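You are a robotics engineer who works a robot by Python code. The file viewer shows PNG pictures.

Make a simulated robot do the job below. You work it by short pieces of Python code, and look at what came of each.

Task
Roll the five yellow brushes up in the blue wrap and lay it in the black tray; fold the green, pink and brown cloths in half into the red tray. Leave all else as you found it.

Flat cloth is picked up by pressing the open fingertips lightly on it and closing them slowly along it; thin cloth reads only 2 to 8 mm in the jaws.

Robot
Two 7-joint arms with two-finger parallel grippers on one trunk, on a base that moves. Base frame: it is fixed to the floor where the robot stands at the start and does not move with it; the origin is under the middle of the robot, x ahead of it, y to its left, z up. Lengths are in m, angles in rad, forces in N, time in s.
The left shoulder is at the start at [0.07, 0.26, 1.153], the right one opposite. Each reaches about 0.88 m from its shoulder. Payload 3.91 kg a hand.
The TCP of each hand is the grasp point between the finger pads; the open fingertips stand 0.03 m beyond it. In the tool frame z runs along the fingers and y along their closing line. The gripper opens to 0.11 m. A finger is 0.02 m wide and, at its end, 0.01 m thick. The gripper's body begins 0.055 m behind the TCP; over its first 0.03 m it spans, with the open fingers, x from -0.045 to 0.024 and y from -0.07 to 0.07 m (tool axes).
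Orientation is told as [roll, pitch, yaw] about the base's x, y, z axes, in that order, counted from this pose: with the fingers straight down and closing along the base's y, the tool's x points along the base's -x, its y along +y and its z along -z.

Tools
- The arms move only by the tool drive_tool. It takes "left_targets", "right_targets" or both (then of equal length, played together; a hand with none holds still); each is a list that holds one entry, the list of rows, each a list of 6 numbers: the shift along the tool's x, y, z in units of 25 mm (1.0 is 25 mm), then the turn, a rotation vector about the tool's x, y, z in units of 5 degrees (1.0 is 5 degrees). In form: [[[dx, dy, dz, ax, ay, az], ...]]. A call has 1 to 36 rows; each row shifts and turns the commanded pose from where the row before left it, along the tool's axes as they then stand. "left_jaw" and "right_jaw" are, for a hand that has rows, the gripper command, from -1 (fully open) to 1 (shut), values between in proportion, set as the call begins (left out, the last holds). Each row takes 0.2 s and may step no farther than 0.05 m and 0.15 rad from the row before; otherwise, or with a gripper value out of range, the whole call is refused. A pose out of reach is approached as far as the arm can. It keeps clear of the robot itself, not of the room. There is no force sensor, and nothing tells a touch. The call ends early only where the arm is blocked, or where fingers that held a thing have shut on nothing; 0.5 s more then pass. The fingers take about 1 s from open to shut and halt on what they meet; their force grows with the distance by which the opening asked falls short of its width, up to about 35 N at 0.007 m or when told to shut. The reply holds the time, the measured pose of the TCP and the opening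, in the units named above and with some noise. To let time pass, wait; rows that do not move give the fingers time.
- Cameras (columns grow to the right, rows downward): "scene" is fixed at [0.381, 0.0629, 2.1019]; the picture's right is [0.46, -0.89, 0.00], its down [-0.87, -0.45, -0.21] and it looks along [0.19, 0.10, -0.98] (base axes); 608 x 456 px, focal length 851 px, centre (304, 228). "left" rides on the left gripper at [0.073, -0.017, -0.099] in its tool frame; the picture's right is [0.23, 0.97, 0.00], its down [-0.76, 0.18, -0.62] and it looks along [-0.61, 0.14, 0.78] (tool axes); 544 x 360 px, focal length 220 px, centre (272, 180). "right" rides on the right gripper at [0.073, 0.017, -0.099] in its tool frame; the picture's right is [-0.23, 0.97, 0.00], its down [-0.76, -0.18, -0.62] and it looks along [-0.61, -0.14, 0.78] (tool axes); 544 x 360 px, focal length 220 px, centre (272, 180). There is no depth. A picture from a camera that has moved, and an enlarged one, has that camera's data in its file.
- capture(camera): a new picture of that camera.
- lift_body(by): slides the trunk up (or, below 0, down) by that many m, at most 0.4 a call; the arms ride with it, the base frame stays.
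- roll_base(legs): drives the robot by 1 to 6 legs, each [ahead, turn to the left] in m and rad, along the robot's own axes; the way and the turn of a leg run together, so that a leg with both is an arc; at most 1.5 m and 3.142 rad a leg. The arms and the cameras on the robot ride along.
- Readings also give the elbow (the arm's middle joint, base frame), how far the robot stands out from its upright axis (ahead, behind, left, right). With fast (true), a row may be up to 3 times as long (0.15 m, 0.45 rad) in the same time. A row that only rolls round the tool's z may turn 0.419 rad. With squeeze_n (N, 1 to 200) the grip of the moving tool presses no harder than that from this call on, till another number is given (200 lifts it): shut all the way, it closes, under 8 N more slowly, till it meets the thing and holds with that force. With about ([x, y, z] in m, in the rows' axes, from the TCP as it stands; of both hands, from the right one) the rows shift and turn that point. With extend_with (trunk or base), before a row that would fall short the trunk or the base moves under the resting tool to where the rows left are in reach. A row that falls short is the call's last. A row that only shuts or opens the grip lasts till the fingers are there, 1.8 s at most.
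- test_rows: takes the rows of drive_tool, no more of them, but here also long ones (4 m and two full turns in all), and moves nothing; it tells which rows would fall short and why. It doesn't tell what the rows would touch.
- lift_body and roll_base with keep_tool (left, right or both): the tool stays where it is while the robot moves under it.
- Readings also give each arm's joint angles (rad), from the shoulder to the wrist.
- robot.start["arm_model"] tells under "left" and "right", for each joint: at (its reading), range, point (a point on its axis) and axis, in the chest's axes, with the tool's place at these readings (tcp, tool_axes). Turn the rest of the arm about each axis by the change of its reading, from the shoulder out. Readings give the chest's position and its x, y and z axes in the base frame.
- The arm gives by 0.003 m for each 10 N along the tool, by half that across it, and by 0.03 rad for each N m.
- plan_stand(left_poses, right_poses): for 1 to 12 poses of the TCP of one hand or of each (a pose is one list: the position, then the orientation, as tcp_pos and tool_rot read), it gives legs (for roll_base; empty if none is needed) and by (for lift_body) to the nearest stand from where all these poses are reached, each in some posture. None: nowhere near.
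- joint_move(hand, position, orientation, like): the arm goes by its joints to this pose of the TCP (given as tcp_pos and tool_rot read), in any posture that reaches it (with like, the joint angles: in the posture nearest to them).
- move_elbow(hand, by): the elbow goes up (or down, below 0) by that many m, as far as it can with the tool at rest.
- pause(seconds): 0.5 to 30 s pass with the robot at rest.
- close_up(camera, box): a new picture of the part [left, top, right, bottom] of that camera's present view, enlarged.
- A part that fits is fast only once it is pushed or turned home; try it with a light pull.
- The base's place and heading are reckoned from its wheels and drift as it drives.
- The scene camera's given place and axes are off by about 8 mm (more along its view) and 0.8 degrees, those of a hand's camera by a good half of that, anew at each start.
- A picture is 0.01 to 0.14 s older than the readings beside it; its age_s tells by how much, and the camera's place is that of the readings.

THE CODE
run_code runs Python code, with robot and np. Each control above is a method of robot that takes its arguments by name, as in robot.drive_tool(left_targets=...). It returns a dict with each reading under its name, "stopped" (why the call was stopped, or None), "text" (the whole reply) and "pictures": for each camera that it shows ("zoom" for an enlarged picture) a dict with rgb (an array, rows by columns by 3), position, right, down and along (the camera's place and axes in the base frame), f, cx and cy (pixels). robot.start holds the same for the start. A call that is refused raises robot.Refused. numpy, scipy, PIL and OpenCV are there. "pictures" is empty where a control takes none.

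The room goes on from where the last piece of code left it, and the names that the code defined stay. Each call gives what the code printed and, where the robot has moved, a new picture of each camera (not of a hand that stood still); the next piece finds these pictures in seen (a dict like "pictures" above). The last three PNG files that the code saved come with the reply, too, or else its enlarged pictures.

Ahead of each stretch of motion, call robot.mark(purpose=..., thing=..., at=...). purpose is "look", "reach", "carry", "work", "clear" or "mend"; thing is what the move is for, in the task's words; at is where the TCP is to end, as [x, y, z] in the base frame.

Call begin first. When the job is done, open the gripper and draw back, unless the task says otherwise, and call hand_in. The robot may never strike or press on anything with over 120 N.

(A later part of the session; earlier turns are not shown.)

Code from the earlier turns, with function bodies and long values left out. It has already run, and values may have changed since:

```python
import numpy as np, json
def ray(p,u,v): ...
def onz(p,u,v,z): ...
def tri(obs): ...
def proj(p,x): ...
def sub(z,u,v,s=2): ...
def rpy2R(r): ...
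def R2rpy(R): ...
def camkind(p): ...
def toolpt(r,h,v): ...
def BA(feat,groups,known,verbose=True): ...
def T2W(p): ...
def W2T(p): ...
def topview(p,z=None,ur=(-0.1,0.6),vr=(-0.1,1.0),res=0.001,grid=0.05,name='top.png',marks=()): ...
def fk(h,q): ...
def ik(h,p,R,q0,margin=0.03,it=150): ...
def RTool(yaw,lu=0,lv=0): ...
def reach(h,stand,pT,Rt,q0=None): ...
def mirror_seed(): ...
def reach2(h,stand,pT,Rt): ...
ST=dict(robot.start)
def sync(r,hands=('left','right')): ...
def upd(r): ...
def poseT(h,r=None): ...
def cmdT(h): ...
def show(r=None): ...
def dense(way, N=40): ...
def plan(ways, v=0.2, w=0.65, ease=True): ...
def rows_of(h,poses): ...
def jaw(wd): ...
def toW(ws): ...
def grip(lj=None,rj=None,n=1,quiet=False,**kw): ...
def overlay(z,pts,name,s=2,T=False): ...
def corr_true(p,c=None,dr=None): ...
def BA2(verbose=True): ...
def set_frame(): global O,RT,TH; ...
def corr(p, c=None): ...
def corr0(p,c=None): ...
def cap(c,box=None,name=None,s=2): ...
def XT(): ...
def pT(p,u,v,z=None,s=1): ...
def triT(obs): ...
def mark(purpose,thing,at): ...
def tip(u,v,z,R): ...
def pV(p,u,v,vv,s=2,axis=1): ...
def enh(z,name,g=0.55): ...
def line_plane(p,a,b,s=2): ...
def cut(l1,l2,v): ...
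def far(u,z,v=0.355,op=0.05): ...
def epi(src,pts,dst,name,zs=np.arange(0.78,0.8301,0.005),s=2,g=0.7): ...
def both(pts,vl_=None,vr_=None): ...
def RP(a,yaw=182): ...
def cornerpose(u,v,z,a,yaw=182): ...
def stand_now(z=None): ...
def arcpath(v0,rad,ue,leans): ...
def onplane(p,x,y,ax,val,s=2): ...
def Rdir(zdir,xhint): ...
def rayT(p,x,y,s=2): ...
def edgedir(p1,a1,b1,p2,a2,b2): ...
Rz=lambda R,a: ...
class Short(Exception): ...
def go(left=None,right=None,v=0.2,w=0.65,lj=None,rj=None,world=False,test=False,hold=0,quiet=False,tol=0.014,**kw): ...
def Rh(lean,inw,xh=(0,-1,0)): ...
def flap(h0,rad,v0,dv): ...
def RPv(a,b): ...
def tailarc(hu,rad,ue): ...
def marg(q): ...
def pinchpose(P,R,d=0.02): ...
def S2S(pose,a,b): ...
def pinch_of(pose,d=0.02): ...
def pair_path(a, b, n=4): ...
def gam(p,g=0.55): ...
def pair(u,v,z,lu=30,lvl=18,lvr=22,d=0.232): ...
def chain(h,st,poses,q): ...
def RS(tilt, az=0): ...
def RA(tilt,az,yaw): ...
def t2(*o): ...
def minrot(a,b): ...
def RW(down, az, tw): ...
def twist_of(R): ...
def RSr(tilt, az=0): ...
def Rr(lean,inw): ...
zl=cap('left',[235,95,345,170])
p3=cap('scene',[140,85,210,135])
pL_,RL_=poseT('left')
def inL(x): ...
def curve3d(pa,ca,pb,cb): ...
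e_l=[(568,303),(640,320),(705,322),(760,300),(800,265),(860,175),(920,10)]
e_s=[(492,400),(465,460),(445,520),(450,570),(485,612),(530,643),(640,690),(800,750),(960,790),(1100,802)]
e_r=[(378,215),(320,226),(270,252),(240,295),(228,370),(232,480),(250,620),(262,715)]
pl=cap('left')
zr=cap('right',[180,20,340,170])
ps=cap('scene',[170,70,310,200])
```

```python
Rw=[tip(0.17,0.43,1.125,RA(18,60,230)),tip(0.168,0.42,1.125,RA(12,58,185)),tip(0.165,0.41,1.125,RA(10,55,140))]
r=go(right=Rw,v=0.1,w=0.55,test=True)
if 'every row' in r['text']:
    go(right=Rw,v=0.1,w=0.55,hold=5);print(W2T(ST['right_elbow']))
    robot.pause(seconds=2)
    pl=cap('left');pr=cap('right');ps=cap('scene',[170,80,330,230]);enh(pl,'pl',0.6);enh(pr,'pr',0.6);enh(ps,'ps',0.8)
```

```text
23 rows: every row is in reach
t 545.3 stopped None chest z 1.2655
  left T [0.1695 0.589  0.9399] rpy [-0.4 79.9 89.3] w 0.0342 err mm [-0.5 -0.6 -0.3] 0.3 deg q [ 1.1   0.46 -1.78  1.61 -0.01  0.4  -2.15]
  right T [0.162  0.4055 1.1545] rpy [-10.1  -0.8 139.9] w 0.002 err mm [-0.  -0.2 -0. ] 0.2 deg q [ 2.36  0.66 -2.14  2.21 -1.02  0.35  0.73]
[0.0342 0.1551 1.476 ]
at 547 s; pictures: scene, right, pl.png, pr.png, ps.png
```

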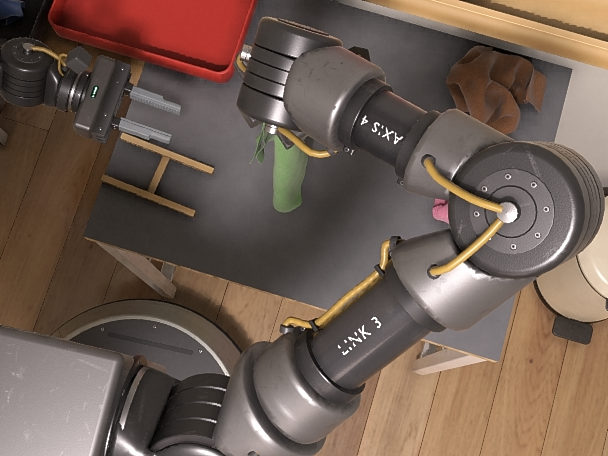

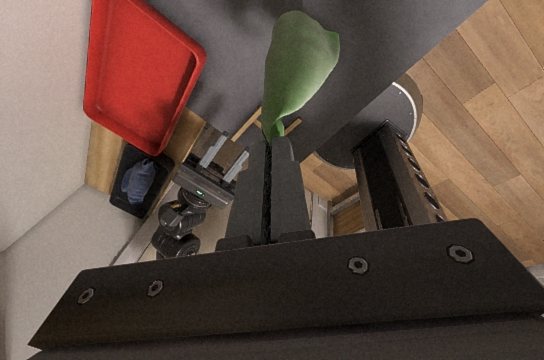

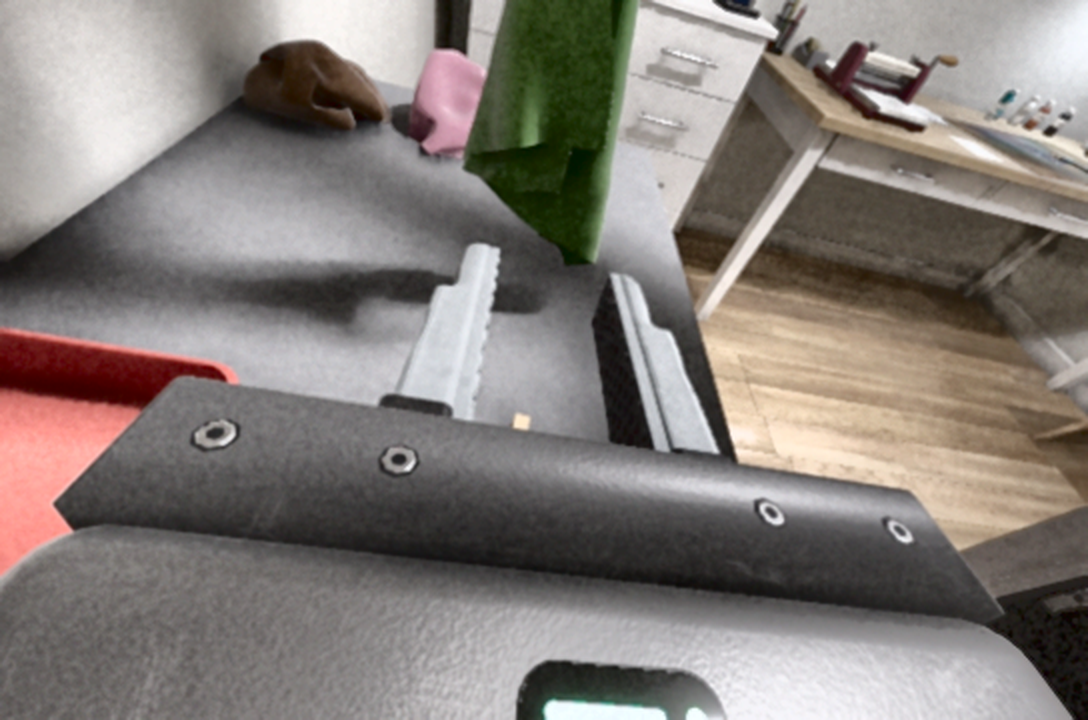

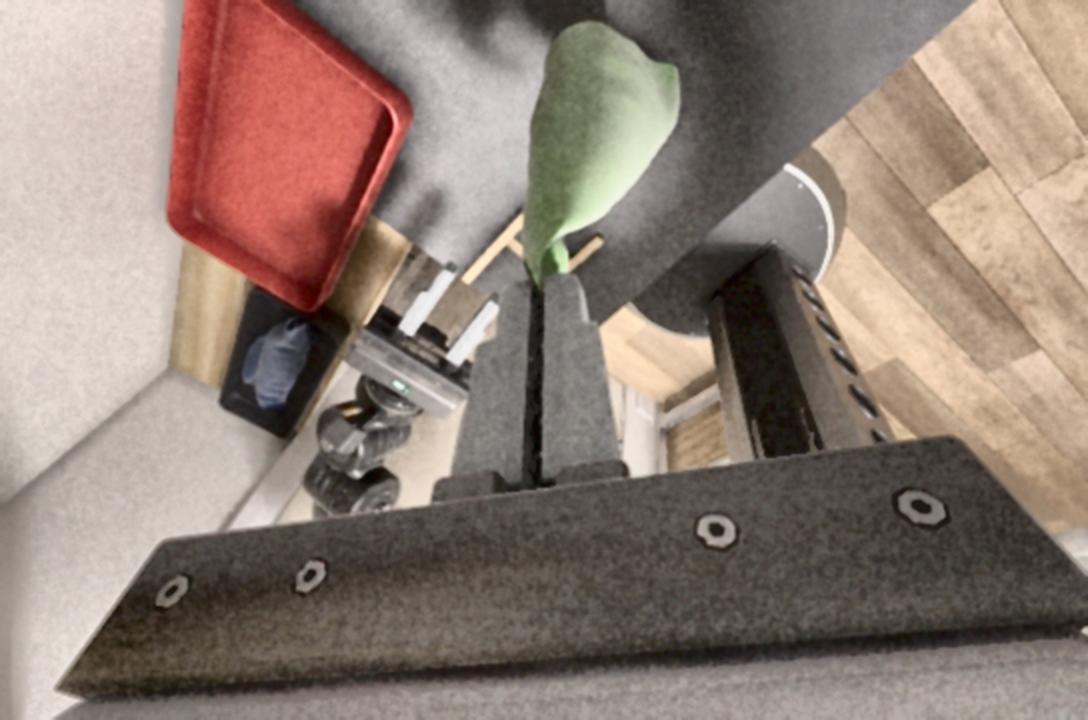

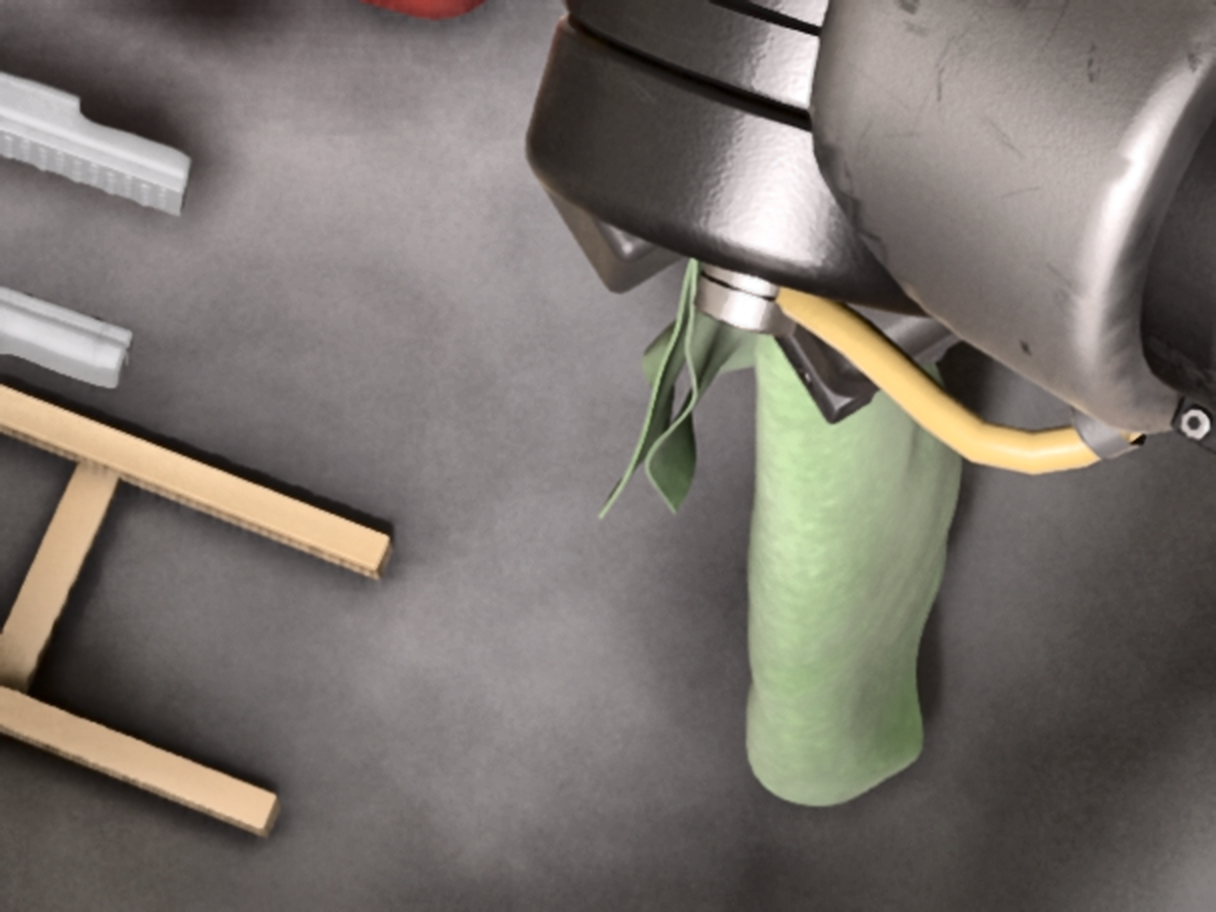

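```python
zl=cap('left',[215,20,335,140]);p3=cap('scene',[235,120,305,175]);enh(zl,'zl',0.45);enh(p3,'p3',0.7)
```

```text
at 547 s; pictures: zl.png, p3.png
```

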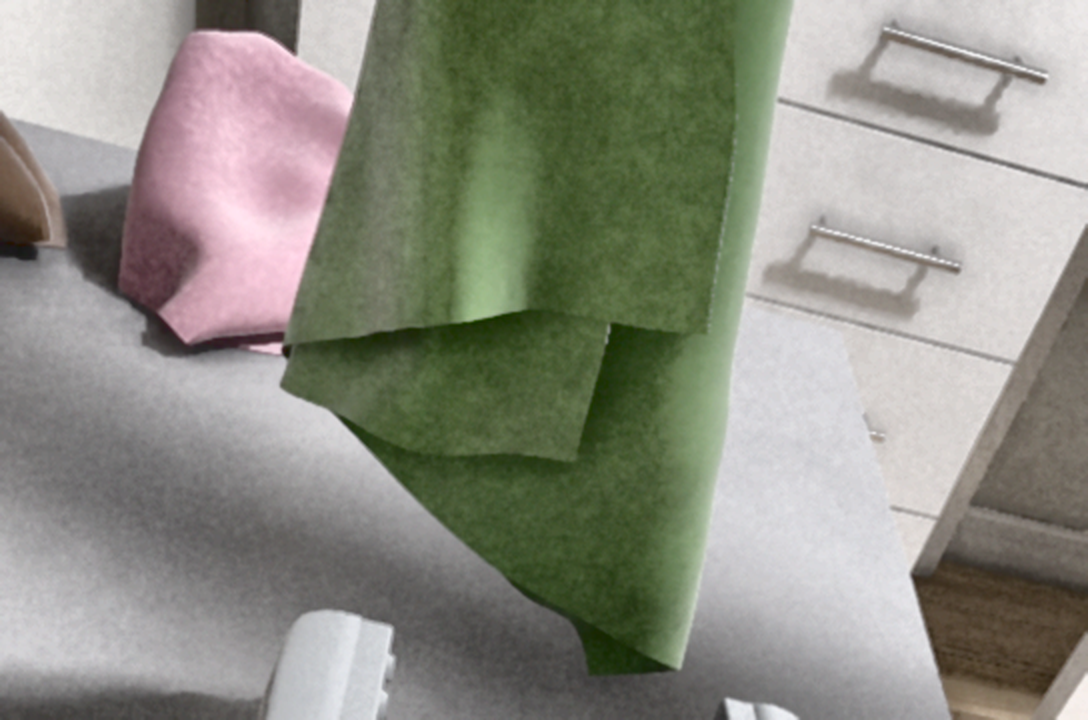

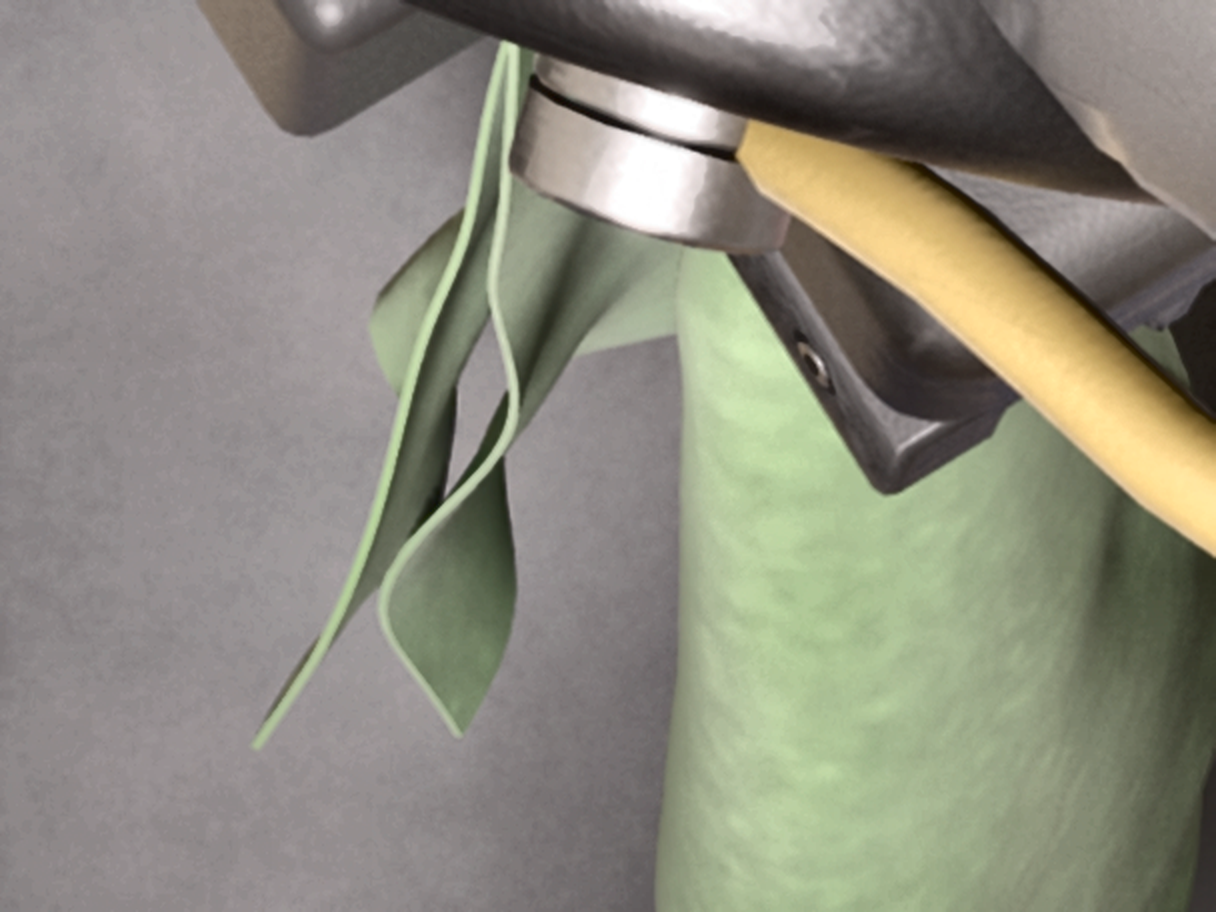

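```python
B=t2((zl,707,333),(p3,257,747));D=t2((zl,576,460),(p3,460,737));print(B,D)
print('B lower edge',t2((zl,530,310),(p3,440,500)),t2((zl,285,345),(p3,372,320)))
go(right=[tip(0.165,0.405,1.125,RA(10,55,80))],w=0.45,hold=4,quiet=True)
robot.pause(seconds=2)
zl=cap('left',[205,0,345,140]);p3=cap('scene',[215,100,305,175]);zr=cap('right',[205,55,345,185]);enh(zl,'zl',0.45);enh(p3,'p3',0.7);enh(zr,'zr',0.6);show()
```

```text
(array([0.1446, 0.4409, 0.9355]), array([0.0013, 0.0013])) (array([0.1592, 0.4286, 0.9016]), array([0.0013, 0.0013]))
B lower edge (array([0.1734, 0.433 , 0.9285]), array([0., 0.])) (array([0.2029, 0.4456, 0.9148]), array([0.0113, 0.0113]))
t 550.9 stopped None chest z 1.2654
  left T [0.1695 0.5888 0.9399] rpy [-0.4 79.9 89.3] w 0.0342 err mm [-0.5 -0.7 -0.3] 0.3 deg q [ 1.1   0.46 -1.78  1.61 -0.01  0.4  -2.15]
  right T [0.1618 0.3995 1.1551] rpy [-4.2 -9.1 80.5] w 0.002 err mm [-0.2 -1.3  0.6] 0.2 deg q [ 2.34  0.69 -2.11  2.21 -1.06  0.36  1.75]
at 553 s; pictures: scene, right, zl.png, p3.png, zr.png
```

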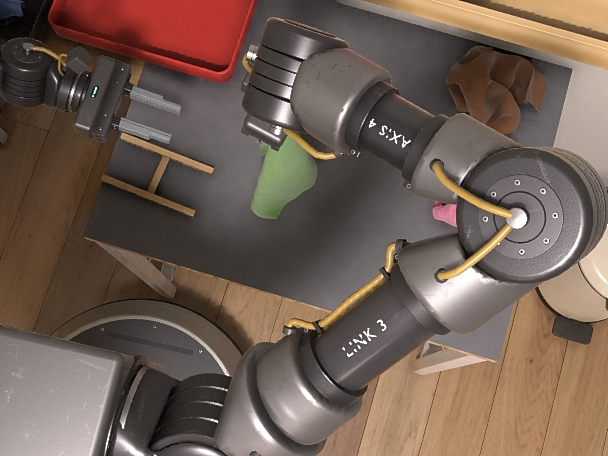

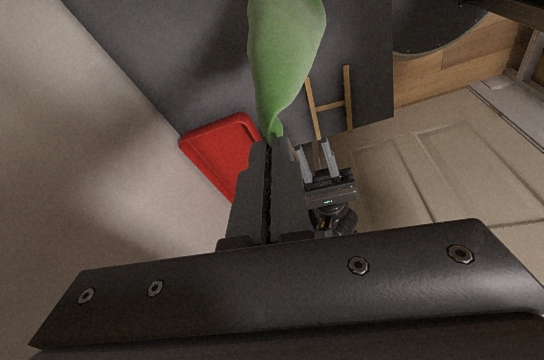

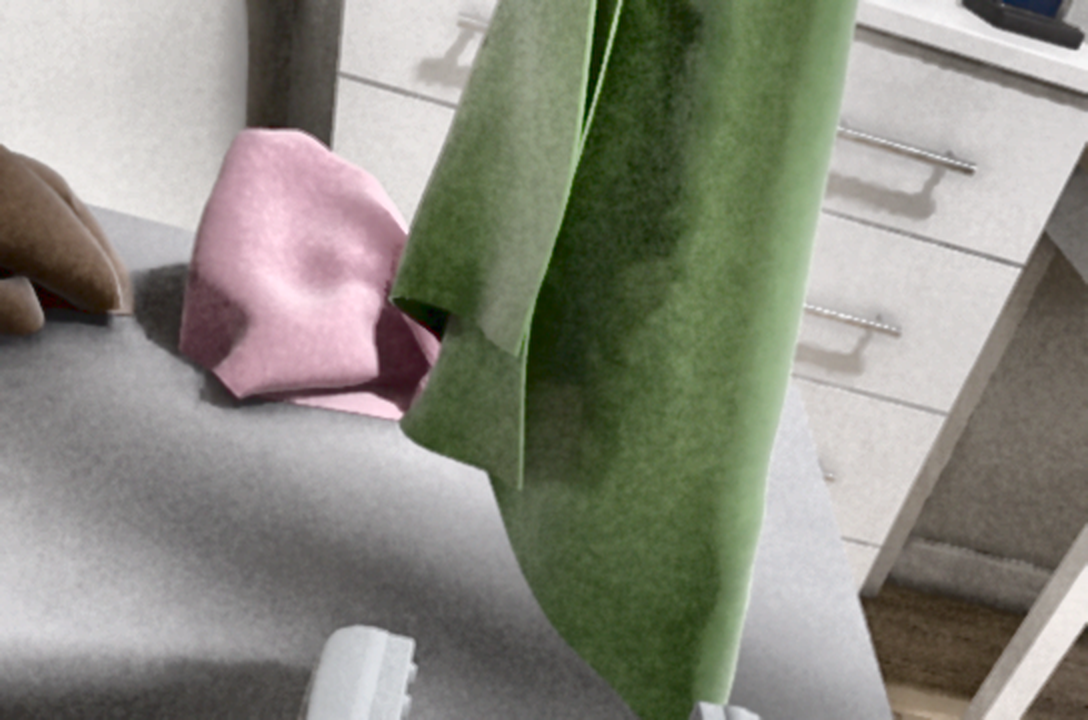

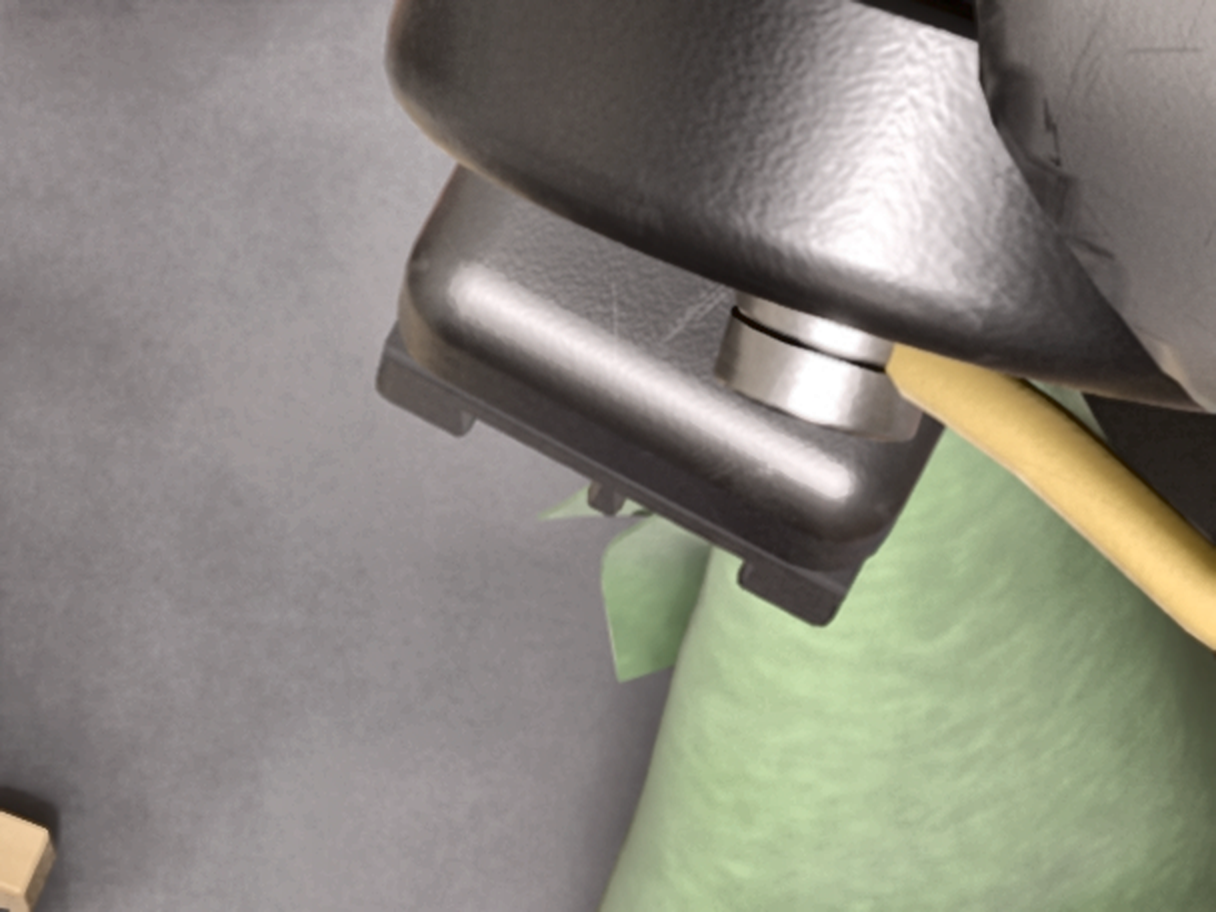

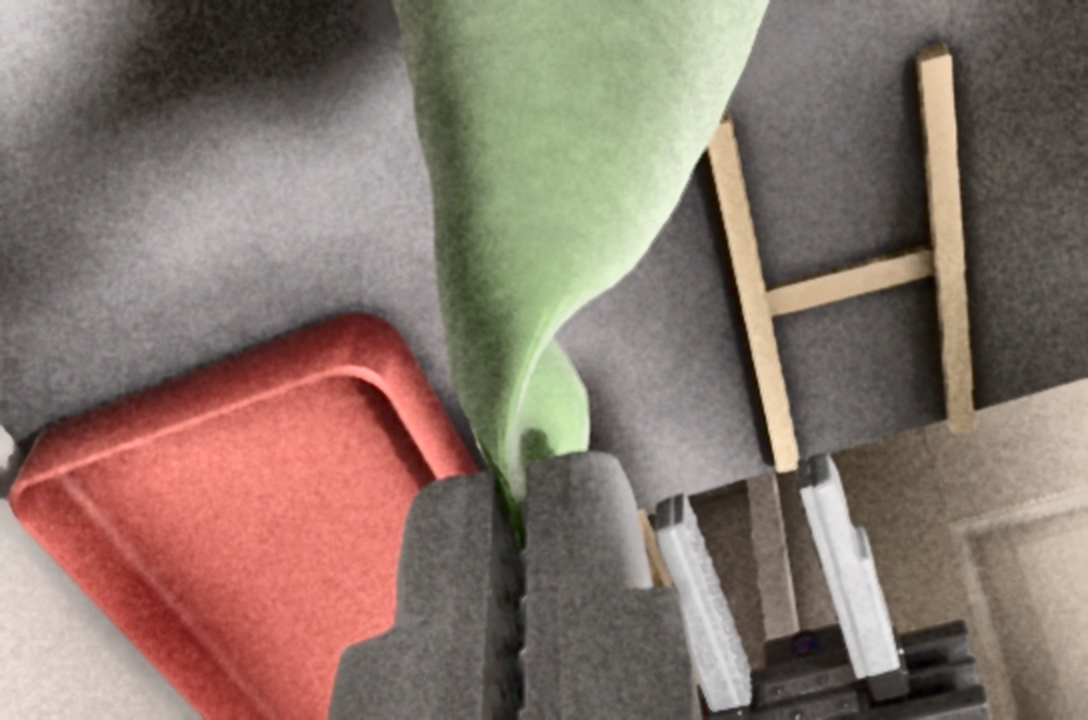

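```python
B=t2((zl,520,358),(p3,540,519));D=t2((zl,520,488),(p3,621,681));print(B,D)
print('D edge',t2((zl,526,340),(p3,603,560)))
B=B[0];Rl=RS(6,16)
mark('reach','green cloth',B+[0,0.012,0.013])
tgt=B+0.016*Rl[:,2]+[0.001,0,0.013]
go(left=[tip(*(tgt-0.06*Rl[:,2]),Rl),tip(*(tgt-0.028*Rl[:,2]),Rl)],v=[0.12,0.06],lj=0.026)
zl=cap('left',[205,50,345,190]);p3=cap('scene',[215,100,305,175]);enh(zl,'zl',0.45);enh(p3,'p3',0.7)
```

```text
(array([0.1784, 0.4432, 0.9345]), array([0.0017, 0.0017])) (array([0.1713, 0.4322, 0.9027]), array([0.0012, 0.0012]))
D edge (array([0.1767, 0.4345, 0.9345]), array([0.0008, 0.0008]))
t 555.0 stopped None chest z 1.2654
  left T [0.1672 0.4827 0.952 ] rpy [  0.6  83.8 106.6] w 0.0262 err mm [-0.6 -0.7  0.1] 0.2 deg q [ 0.95  0.26 -1.71  1.66  0.17 -0.06 -2.19]
  right T [0.162  0.3997 1.1551] rpy [-4.2 -9.1 80.5] w 0.002 err mm [-0.  -1.   0.6] 0.2 deg q [ 2.34  0.69 -2.11  2.21 -1.06  0.36  1.75]
at 555 s; pictures: scene, left, zl.png, p3.png
```

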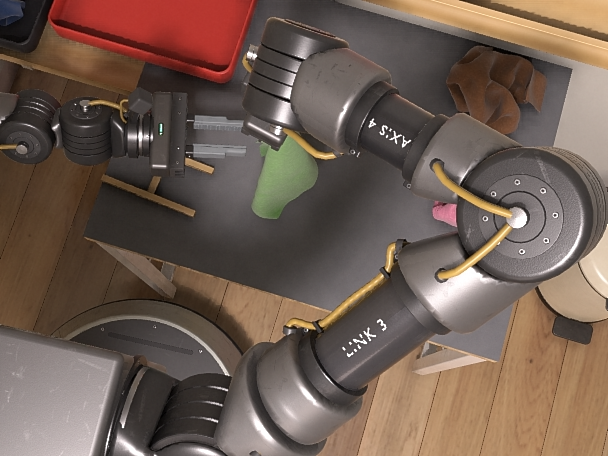

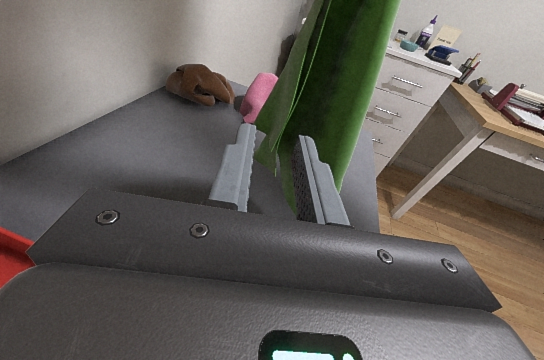

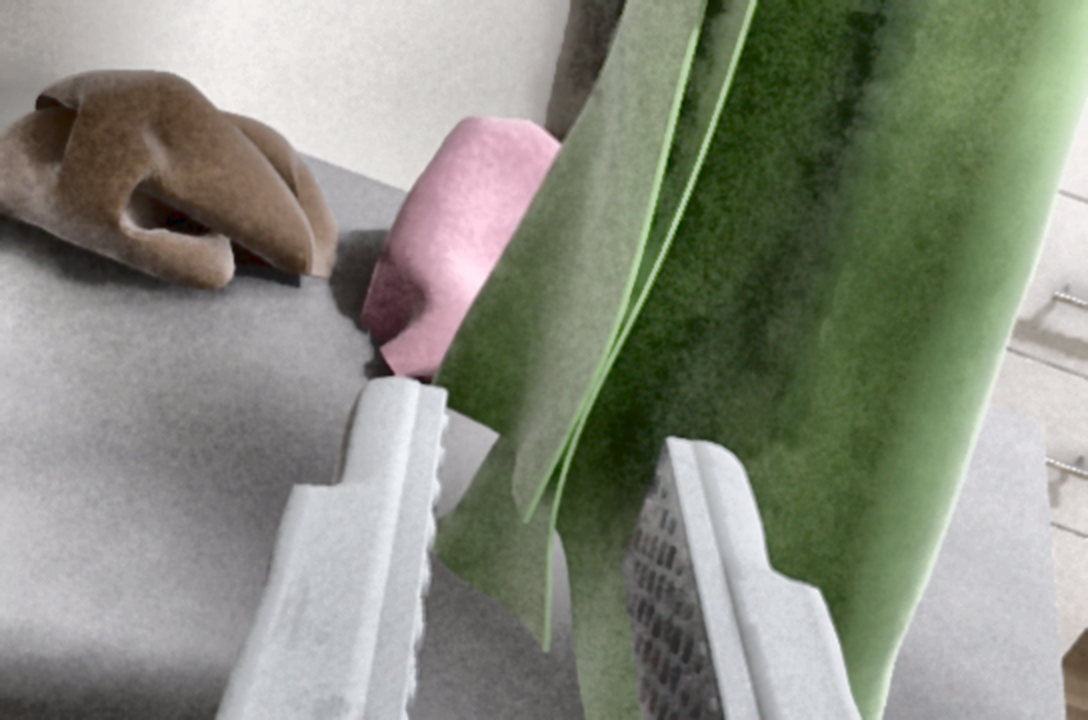

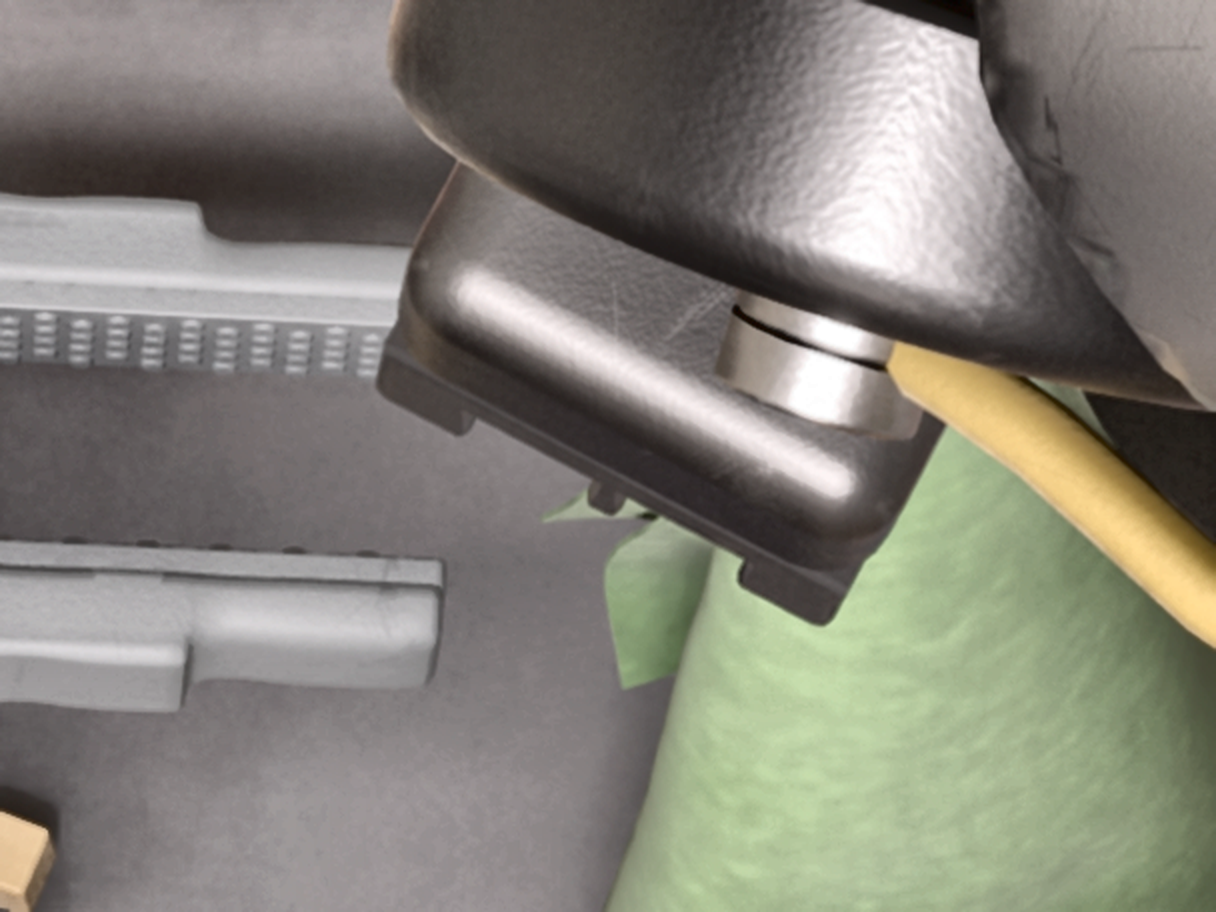

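```python
D=t2((zl,547,652),(p3,624,688));B=t2((zl,527,520),(p3,542,520));print(D,B)
D=D[0];Rl=RS(3,27)
tgt=D+0.021*Rl[:,2]+[0.0,0,0.0095]
go(left=[tip(*(tgt-0.035*Rl[:,2]),Rl),tip(*tgt,Rl)],v=[0.08,0.05],lj=0.028)
zl=cap('left',[205,50,345,190]);p3=cap('scene',[215,110,305,185]);enh(zl,'zl',0.45);enh(p3,'p3',0.7)
```

```text
(array([0.1706, 0.4317, 0.9018]), array([0.0013, 0.0013])) (array([0.1787, 0.4428, 0.9344]), array([0.0013, 0.0013]))
t 556.9 stopped None chest z 1.2655
  left T [0.1655 0.4385 0.9119] rpy [  2.2  87.  119.1] w 0.0292 err mm [-1.  -1.2  0.1] 0.2 deg q [ 0.77  0.11 -1.69  1.5   0.37 -0.14 -2.35]
  right T [0.1619 0.3994 1.1551] rpy [-4.2 -9.1 80.5] w 0.002 err mm [-0.1 -1.3  0.6] 0.2 deg q [ 2.34  0.69 -2.11  2.21 -1.06  0.36  1.75]
at 557 s; pictures: scene, left, zl.png, p3.png
```

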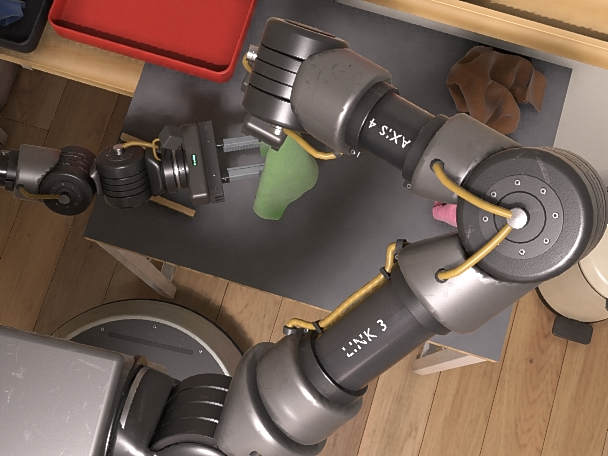

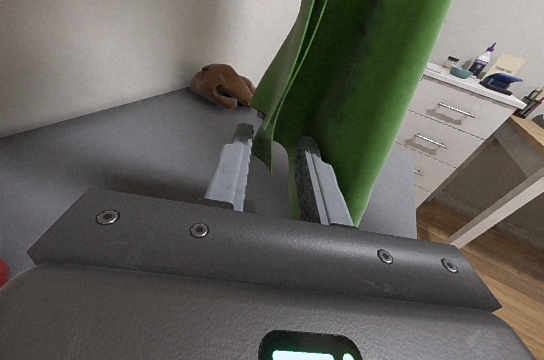

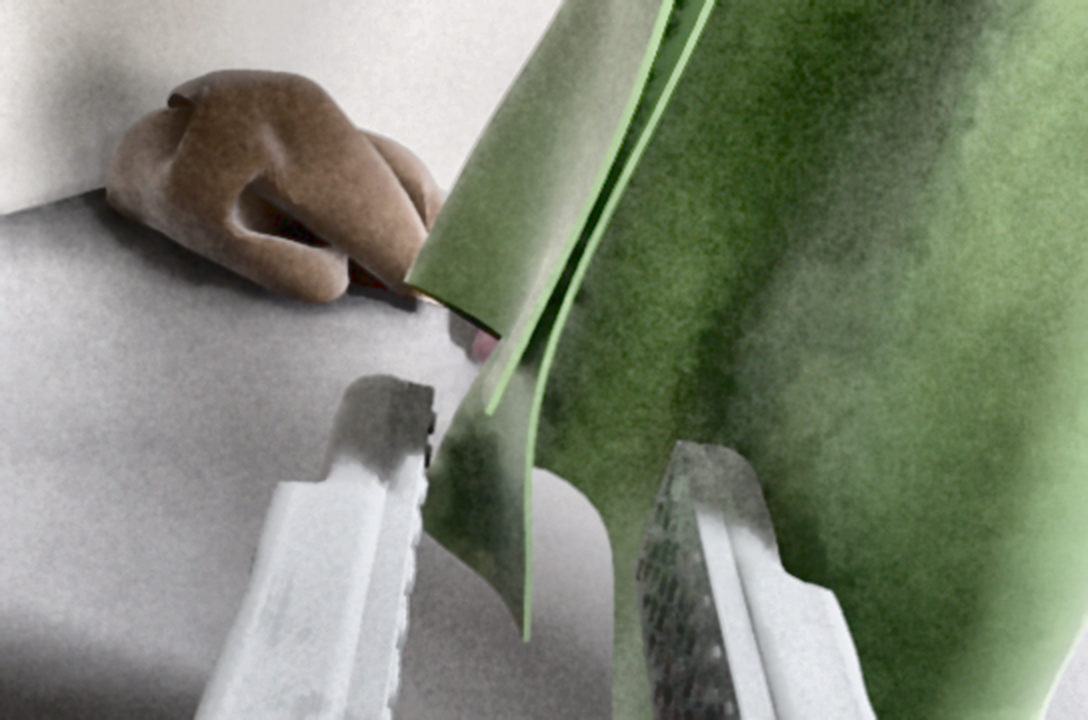

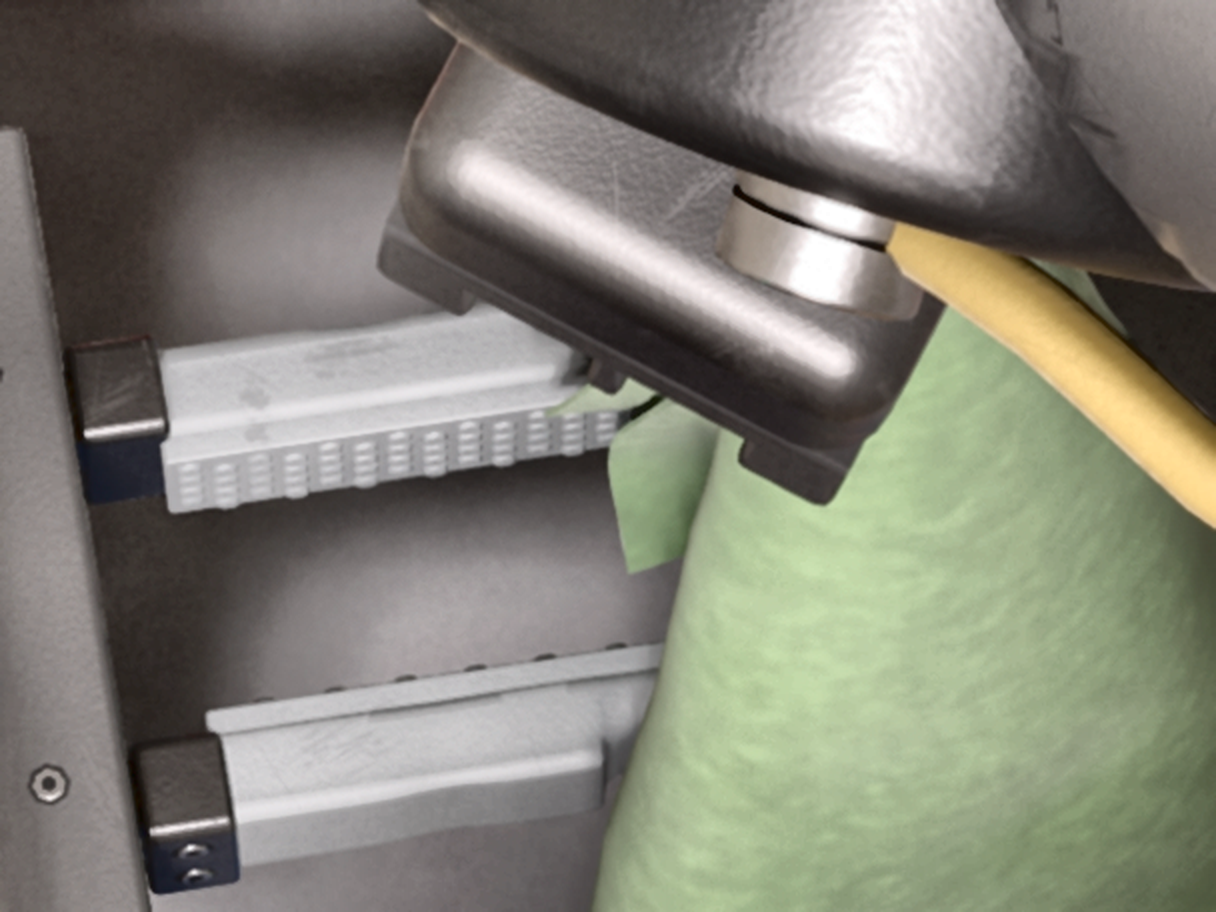

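```python
grip(lj=0,n=5,squeeze_n=15)
zl=cap('left',[205,50,345,190]);enh(zl,'zl',0.45)
mark('work','green cloth',(0.17,0.55,1.10))
Rt=[(0.168,0.41,1.118),(0.172,0.42,1.105),(0.178,0.44,1.09),(0.19,0.47,1.08)]
Ro=[RA(12,55,128),RA(18,50,176),RA(27,42,224),Rr(30,20)]
ph=[22,45,68,90];Lo=[RS(24,18),Rh(22,-47),Rh(27,-31),Rh(30,-18)]
Rw=[tip(*p,R) for p,R in zip(Rt,Ro)]
Lw=[tip(p[0]+du,p[1]+0.198*np.sin(np.radians(a)),p[2]-0.198*np.cos(np.radians(a)),R) for p,a,R,du in zip(Rt,ph,Lo,(0.010,0.006,0.003,0))]
r=go(left=Lw,right=Rw,v=0.12,w=0.6,test=True)
if 'every row' in r['text'] and ST['left_gripper_width']>0.001:
    go(left=Lw,right=Rw,v=0.12,w=0.6,hold=3);print(W2T(ST['left_elbow']),W2T(ST['right_elbow']))
    pl=cap('left');pr=cap('right');ps=cap('scene',[60,30,300,220]);enh(pl,'pl',0.6);enh(pr,'pr',0.6);enh(ps,'ps',0.8)
```

```text
t 559.4 stopped None chest z 1.2654
  left T [0.1664 0.4388 0.9119] rpy [  2.7  86.9 119.5] w 0.0018 err mm [-0.1 -0.9  0.1] 0.2 deg q [ 0.77  0.11 -1.69  1.5   0.36 -0.14 -2.35]
  right T [0.1618 0.3996 1.1552] rpy [-4.3 -9.1 80.5] w 0.002 err mm [-0.2 -1.2  0.7] 0.1 deg q [ 2.34  0.69 -2.11  2.21 -1.06  0.36  1.75]
30 rows: every row is in reach
t 566.1 stopped None chest z 1.2653
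  left T [0.1747 0.6769 1.1045] rpy [-31.3  15.5  80.9] w 0.0018 err mm [-1.1 -0.3 -0.2] 0.1 deg q [ 1.96  0.3  -1.82  2.22 -1.06 -0.35 -1.4 ]
  right T [0.1763 0.4594 1.1055] rpy [ 31.5  17.4 -79.6] w 0.002 err mm [ 0.4 -0.3  1.1] 0.2 deg q [ 2.14  0.68 -2.09  2.44 -0.87 -0.38 -1.51]
[0.0836 0.9778 1.401 ] [0.0706 0.1541 1.421 ]
at 567 s; pictures: scene, right, left, pl.png, pr.png, ps.png
```

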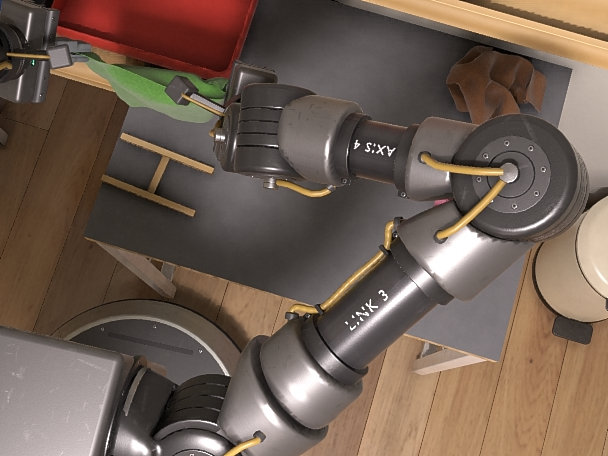

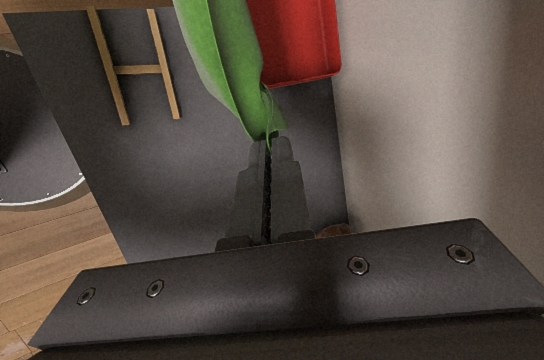

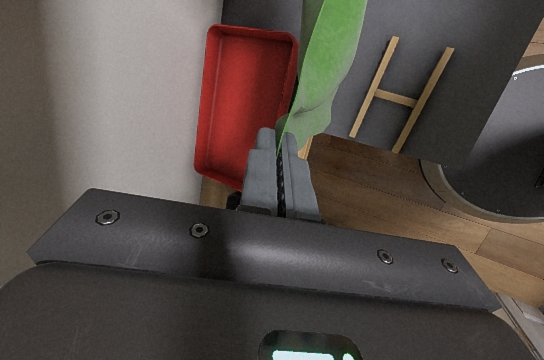

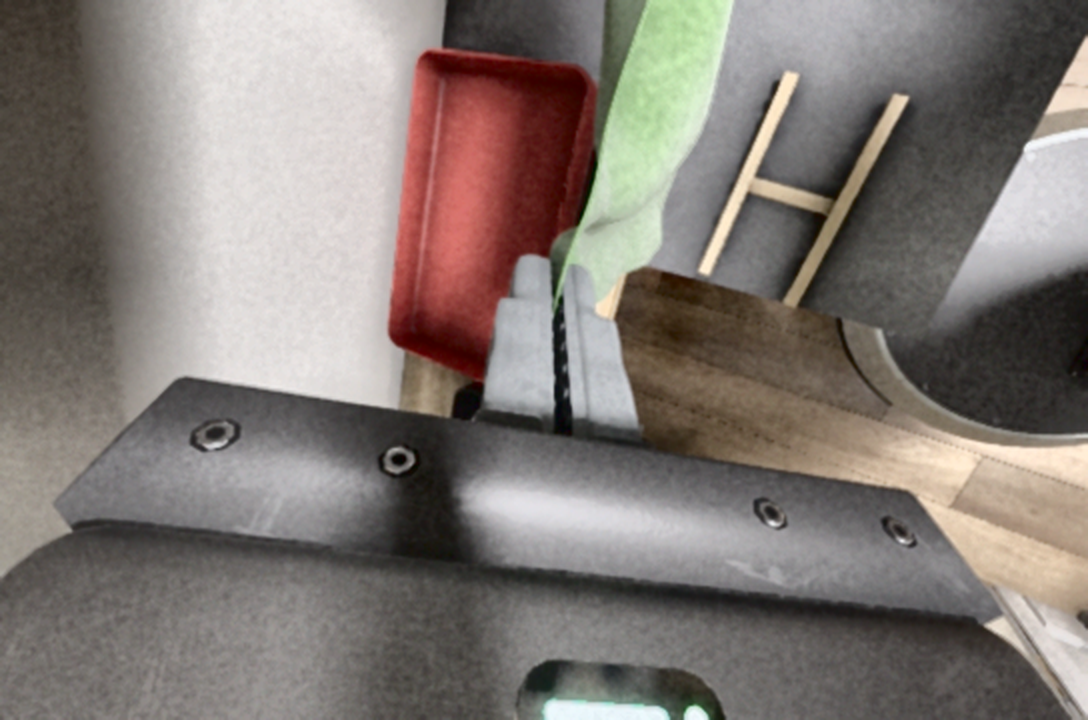

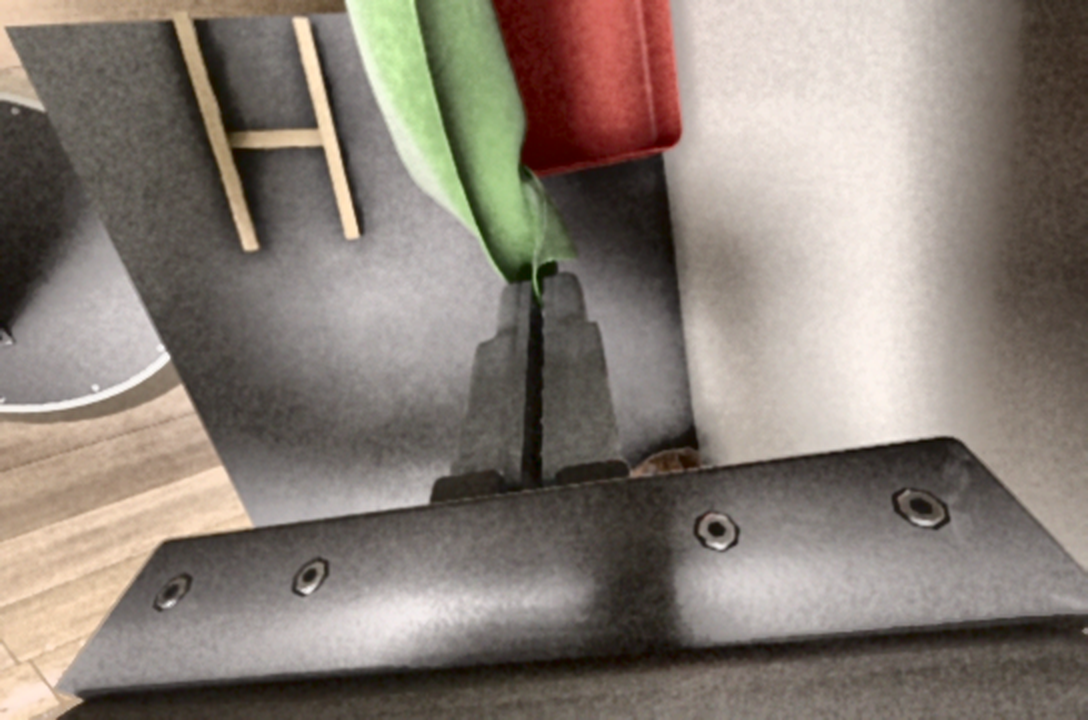

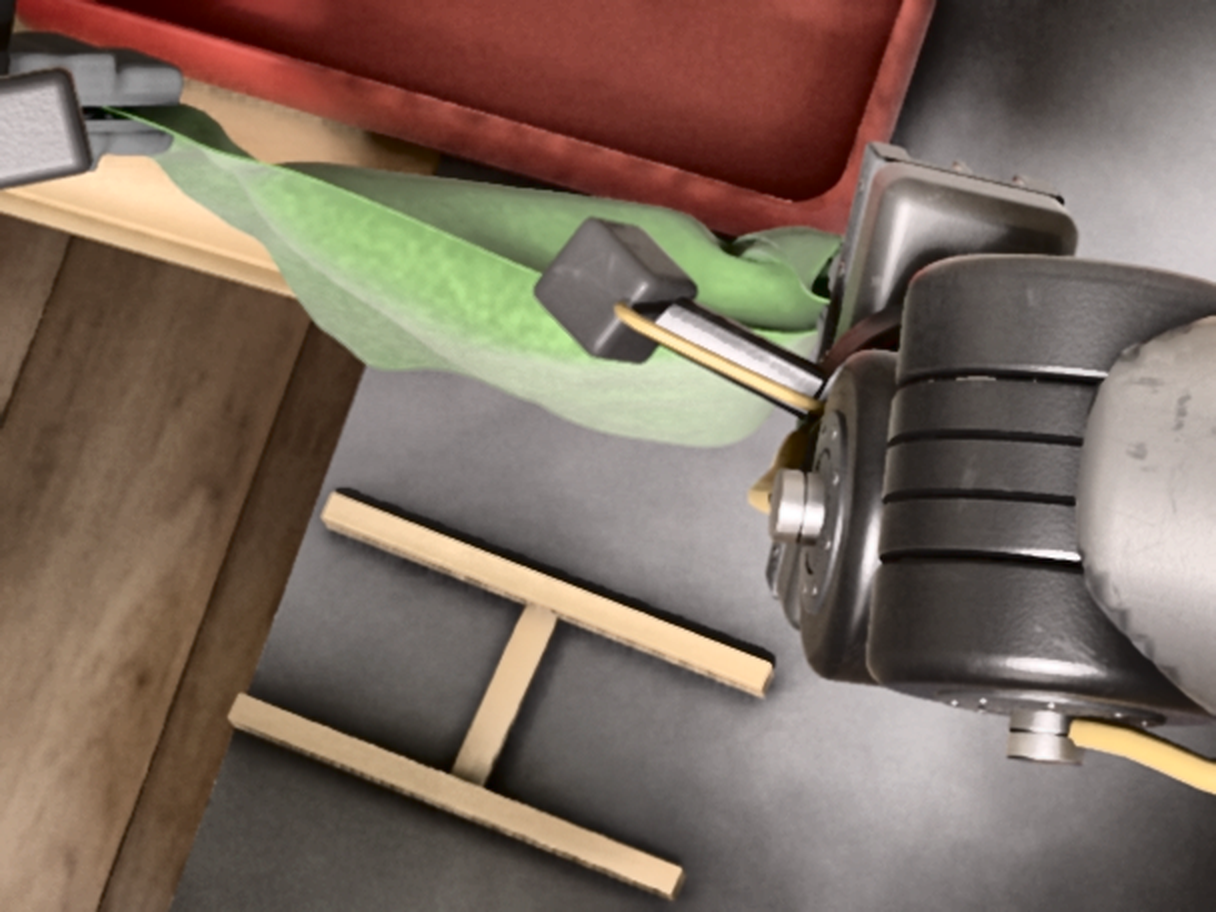

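```python
mark('carry','green cloth',(0.23,0.69,1.08))
Rt=[(0.205,0.51,1.075),(0.222,0.55,1.068),(0.24,0.588,1.06)]
Ro=[RA(35,32,238),RA(36,28,200),RA(36,24,160)]
Rw=[tip(*p,R) for p,R in zip(Rt,Ro)];Lw=[tip(p[0],p[1]+d,p[2],Rh(l,-18)) for p,d,l in zip(Rt,(0.199,0.200,0.202),(31,32,33))]
r=go(left=Lw,right=Rw,v=0.1,w=0.55,test=True)
if 'every row' in r['text']:
    go(left=Lw,right=Rw,v=0.1,w=0.55,hold=3);print(W2T(ST['left_elbow']),W2T(ST['right_elbow']))
    pl=cap('left');pr=cap('right');ps=cap('scene',[0,0,200,150]);enh(pl,'pl',0.6);enh(pr,'pr',0.6);enh(ps,'ps',0.8)
```

```text
19 rows: every row is in reach
t 571.2 stopped None chest z 1.2652
  left T [0.2237 0.7992 1.0832] rpy [-34.3  15.2  80.1] w 0.0018 err mm [-0.8 -0.1 -0.7] 0.2 deg q [ 1.86  0.68 -1.86  2.16 -0.92 -0.35 -1.9 ]
  right T [0.2242 0.5807 1.0853] rpy [-27.   25.1 154. ] w 0.002 err mm [ 0.3 -0.1  1. ] 0.2 deg q [ 2.07  0.21 -2.07  2.14 -0.96 -0.42  0.72]
[0.032  1.1051 1.347 ] [0.1253 0.3248 1.432 ]
at 572 s; pictures: scene, right, left, pl.png, pr.png, ps.png
```

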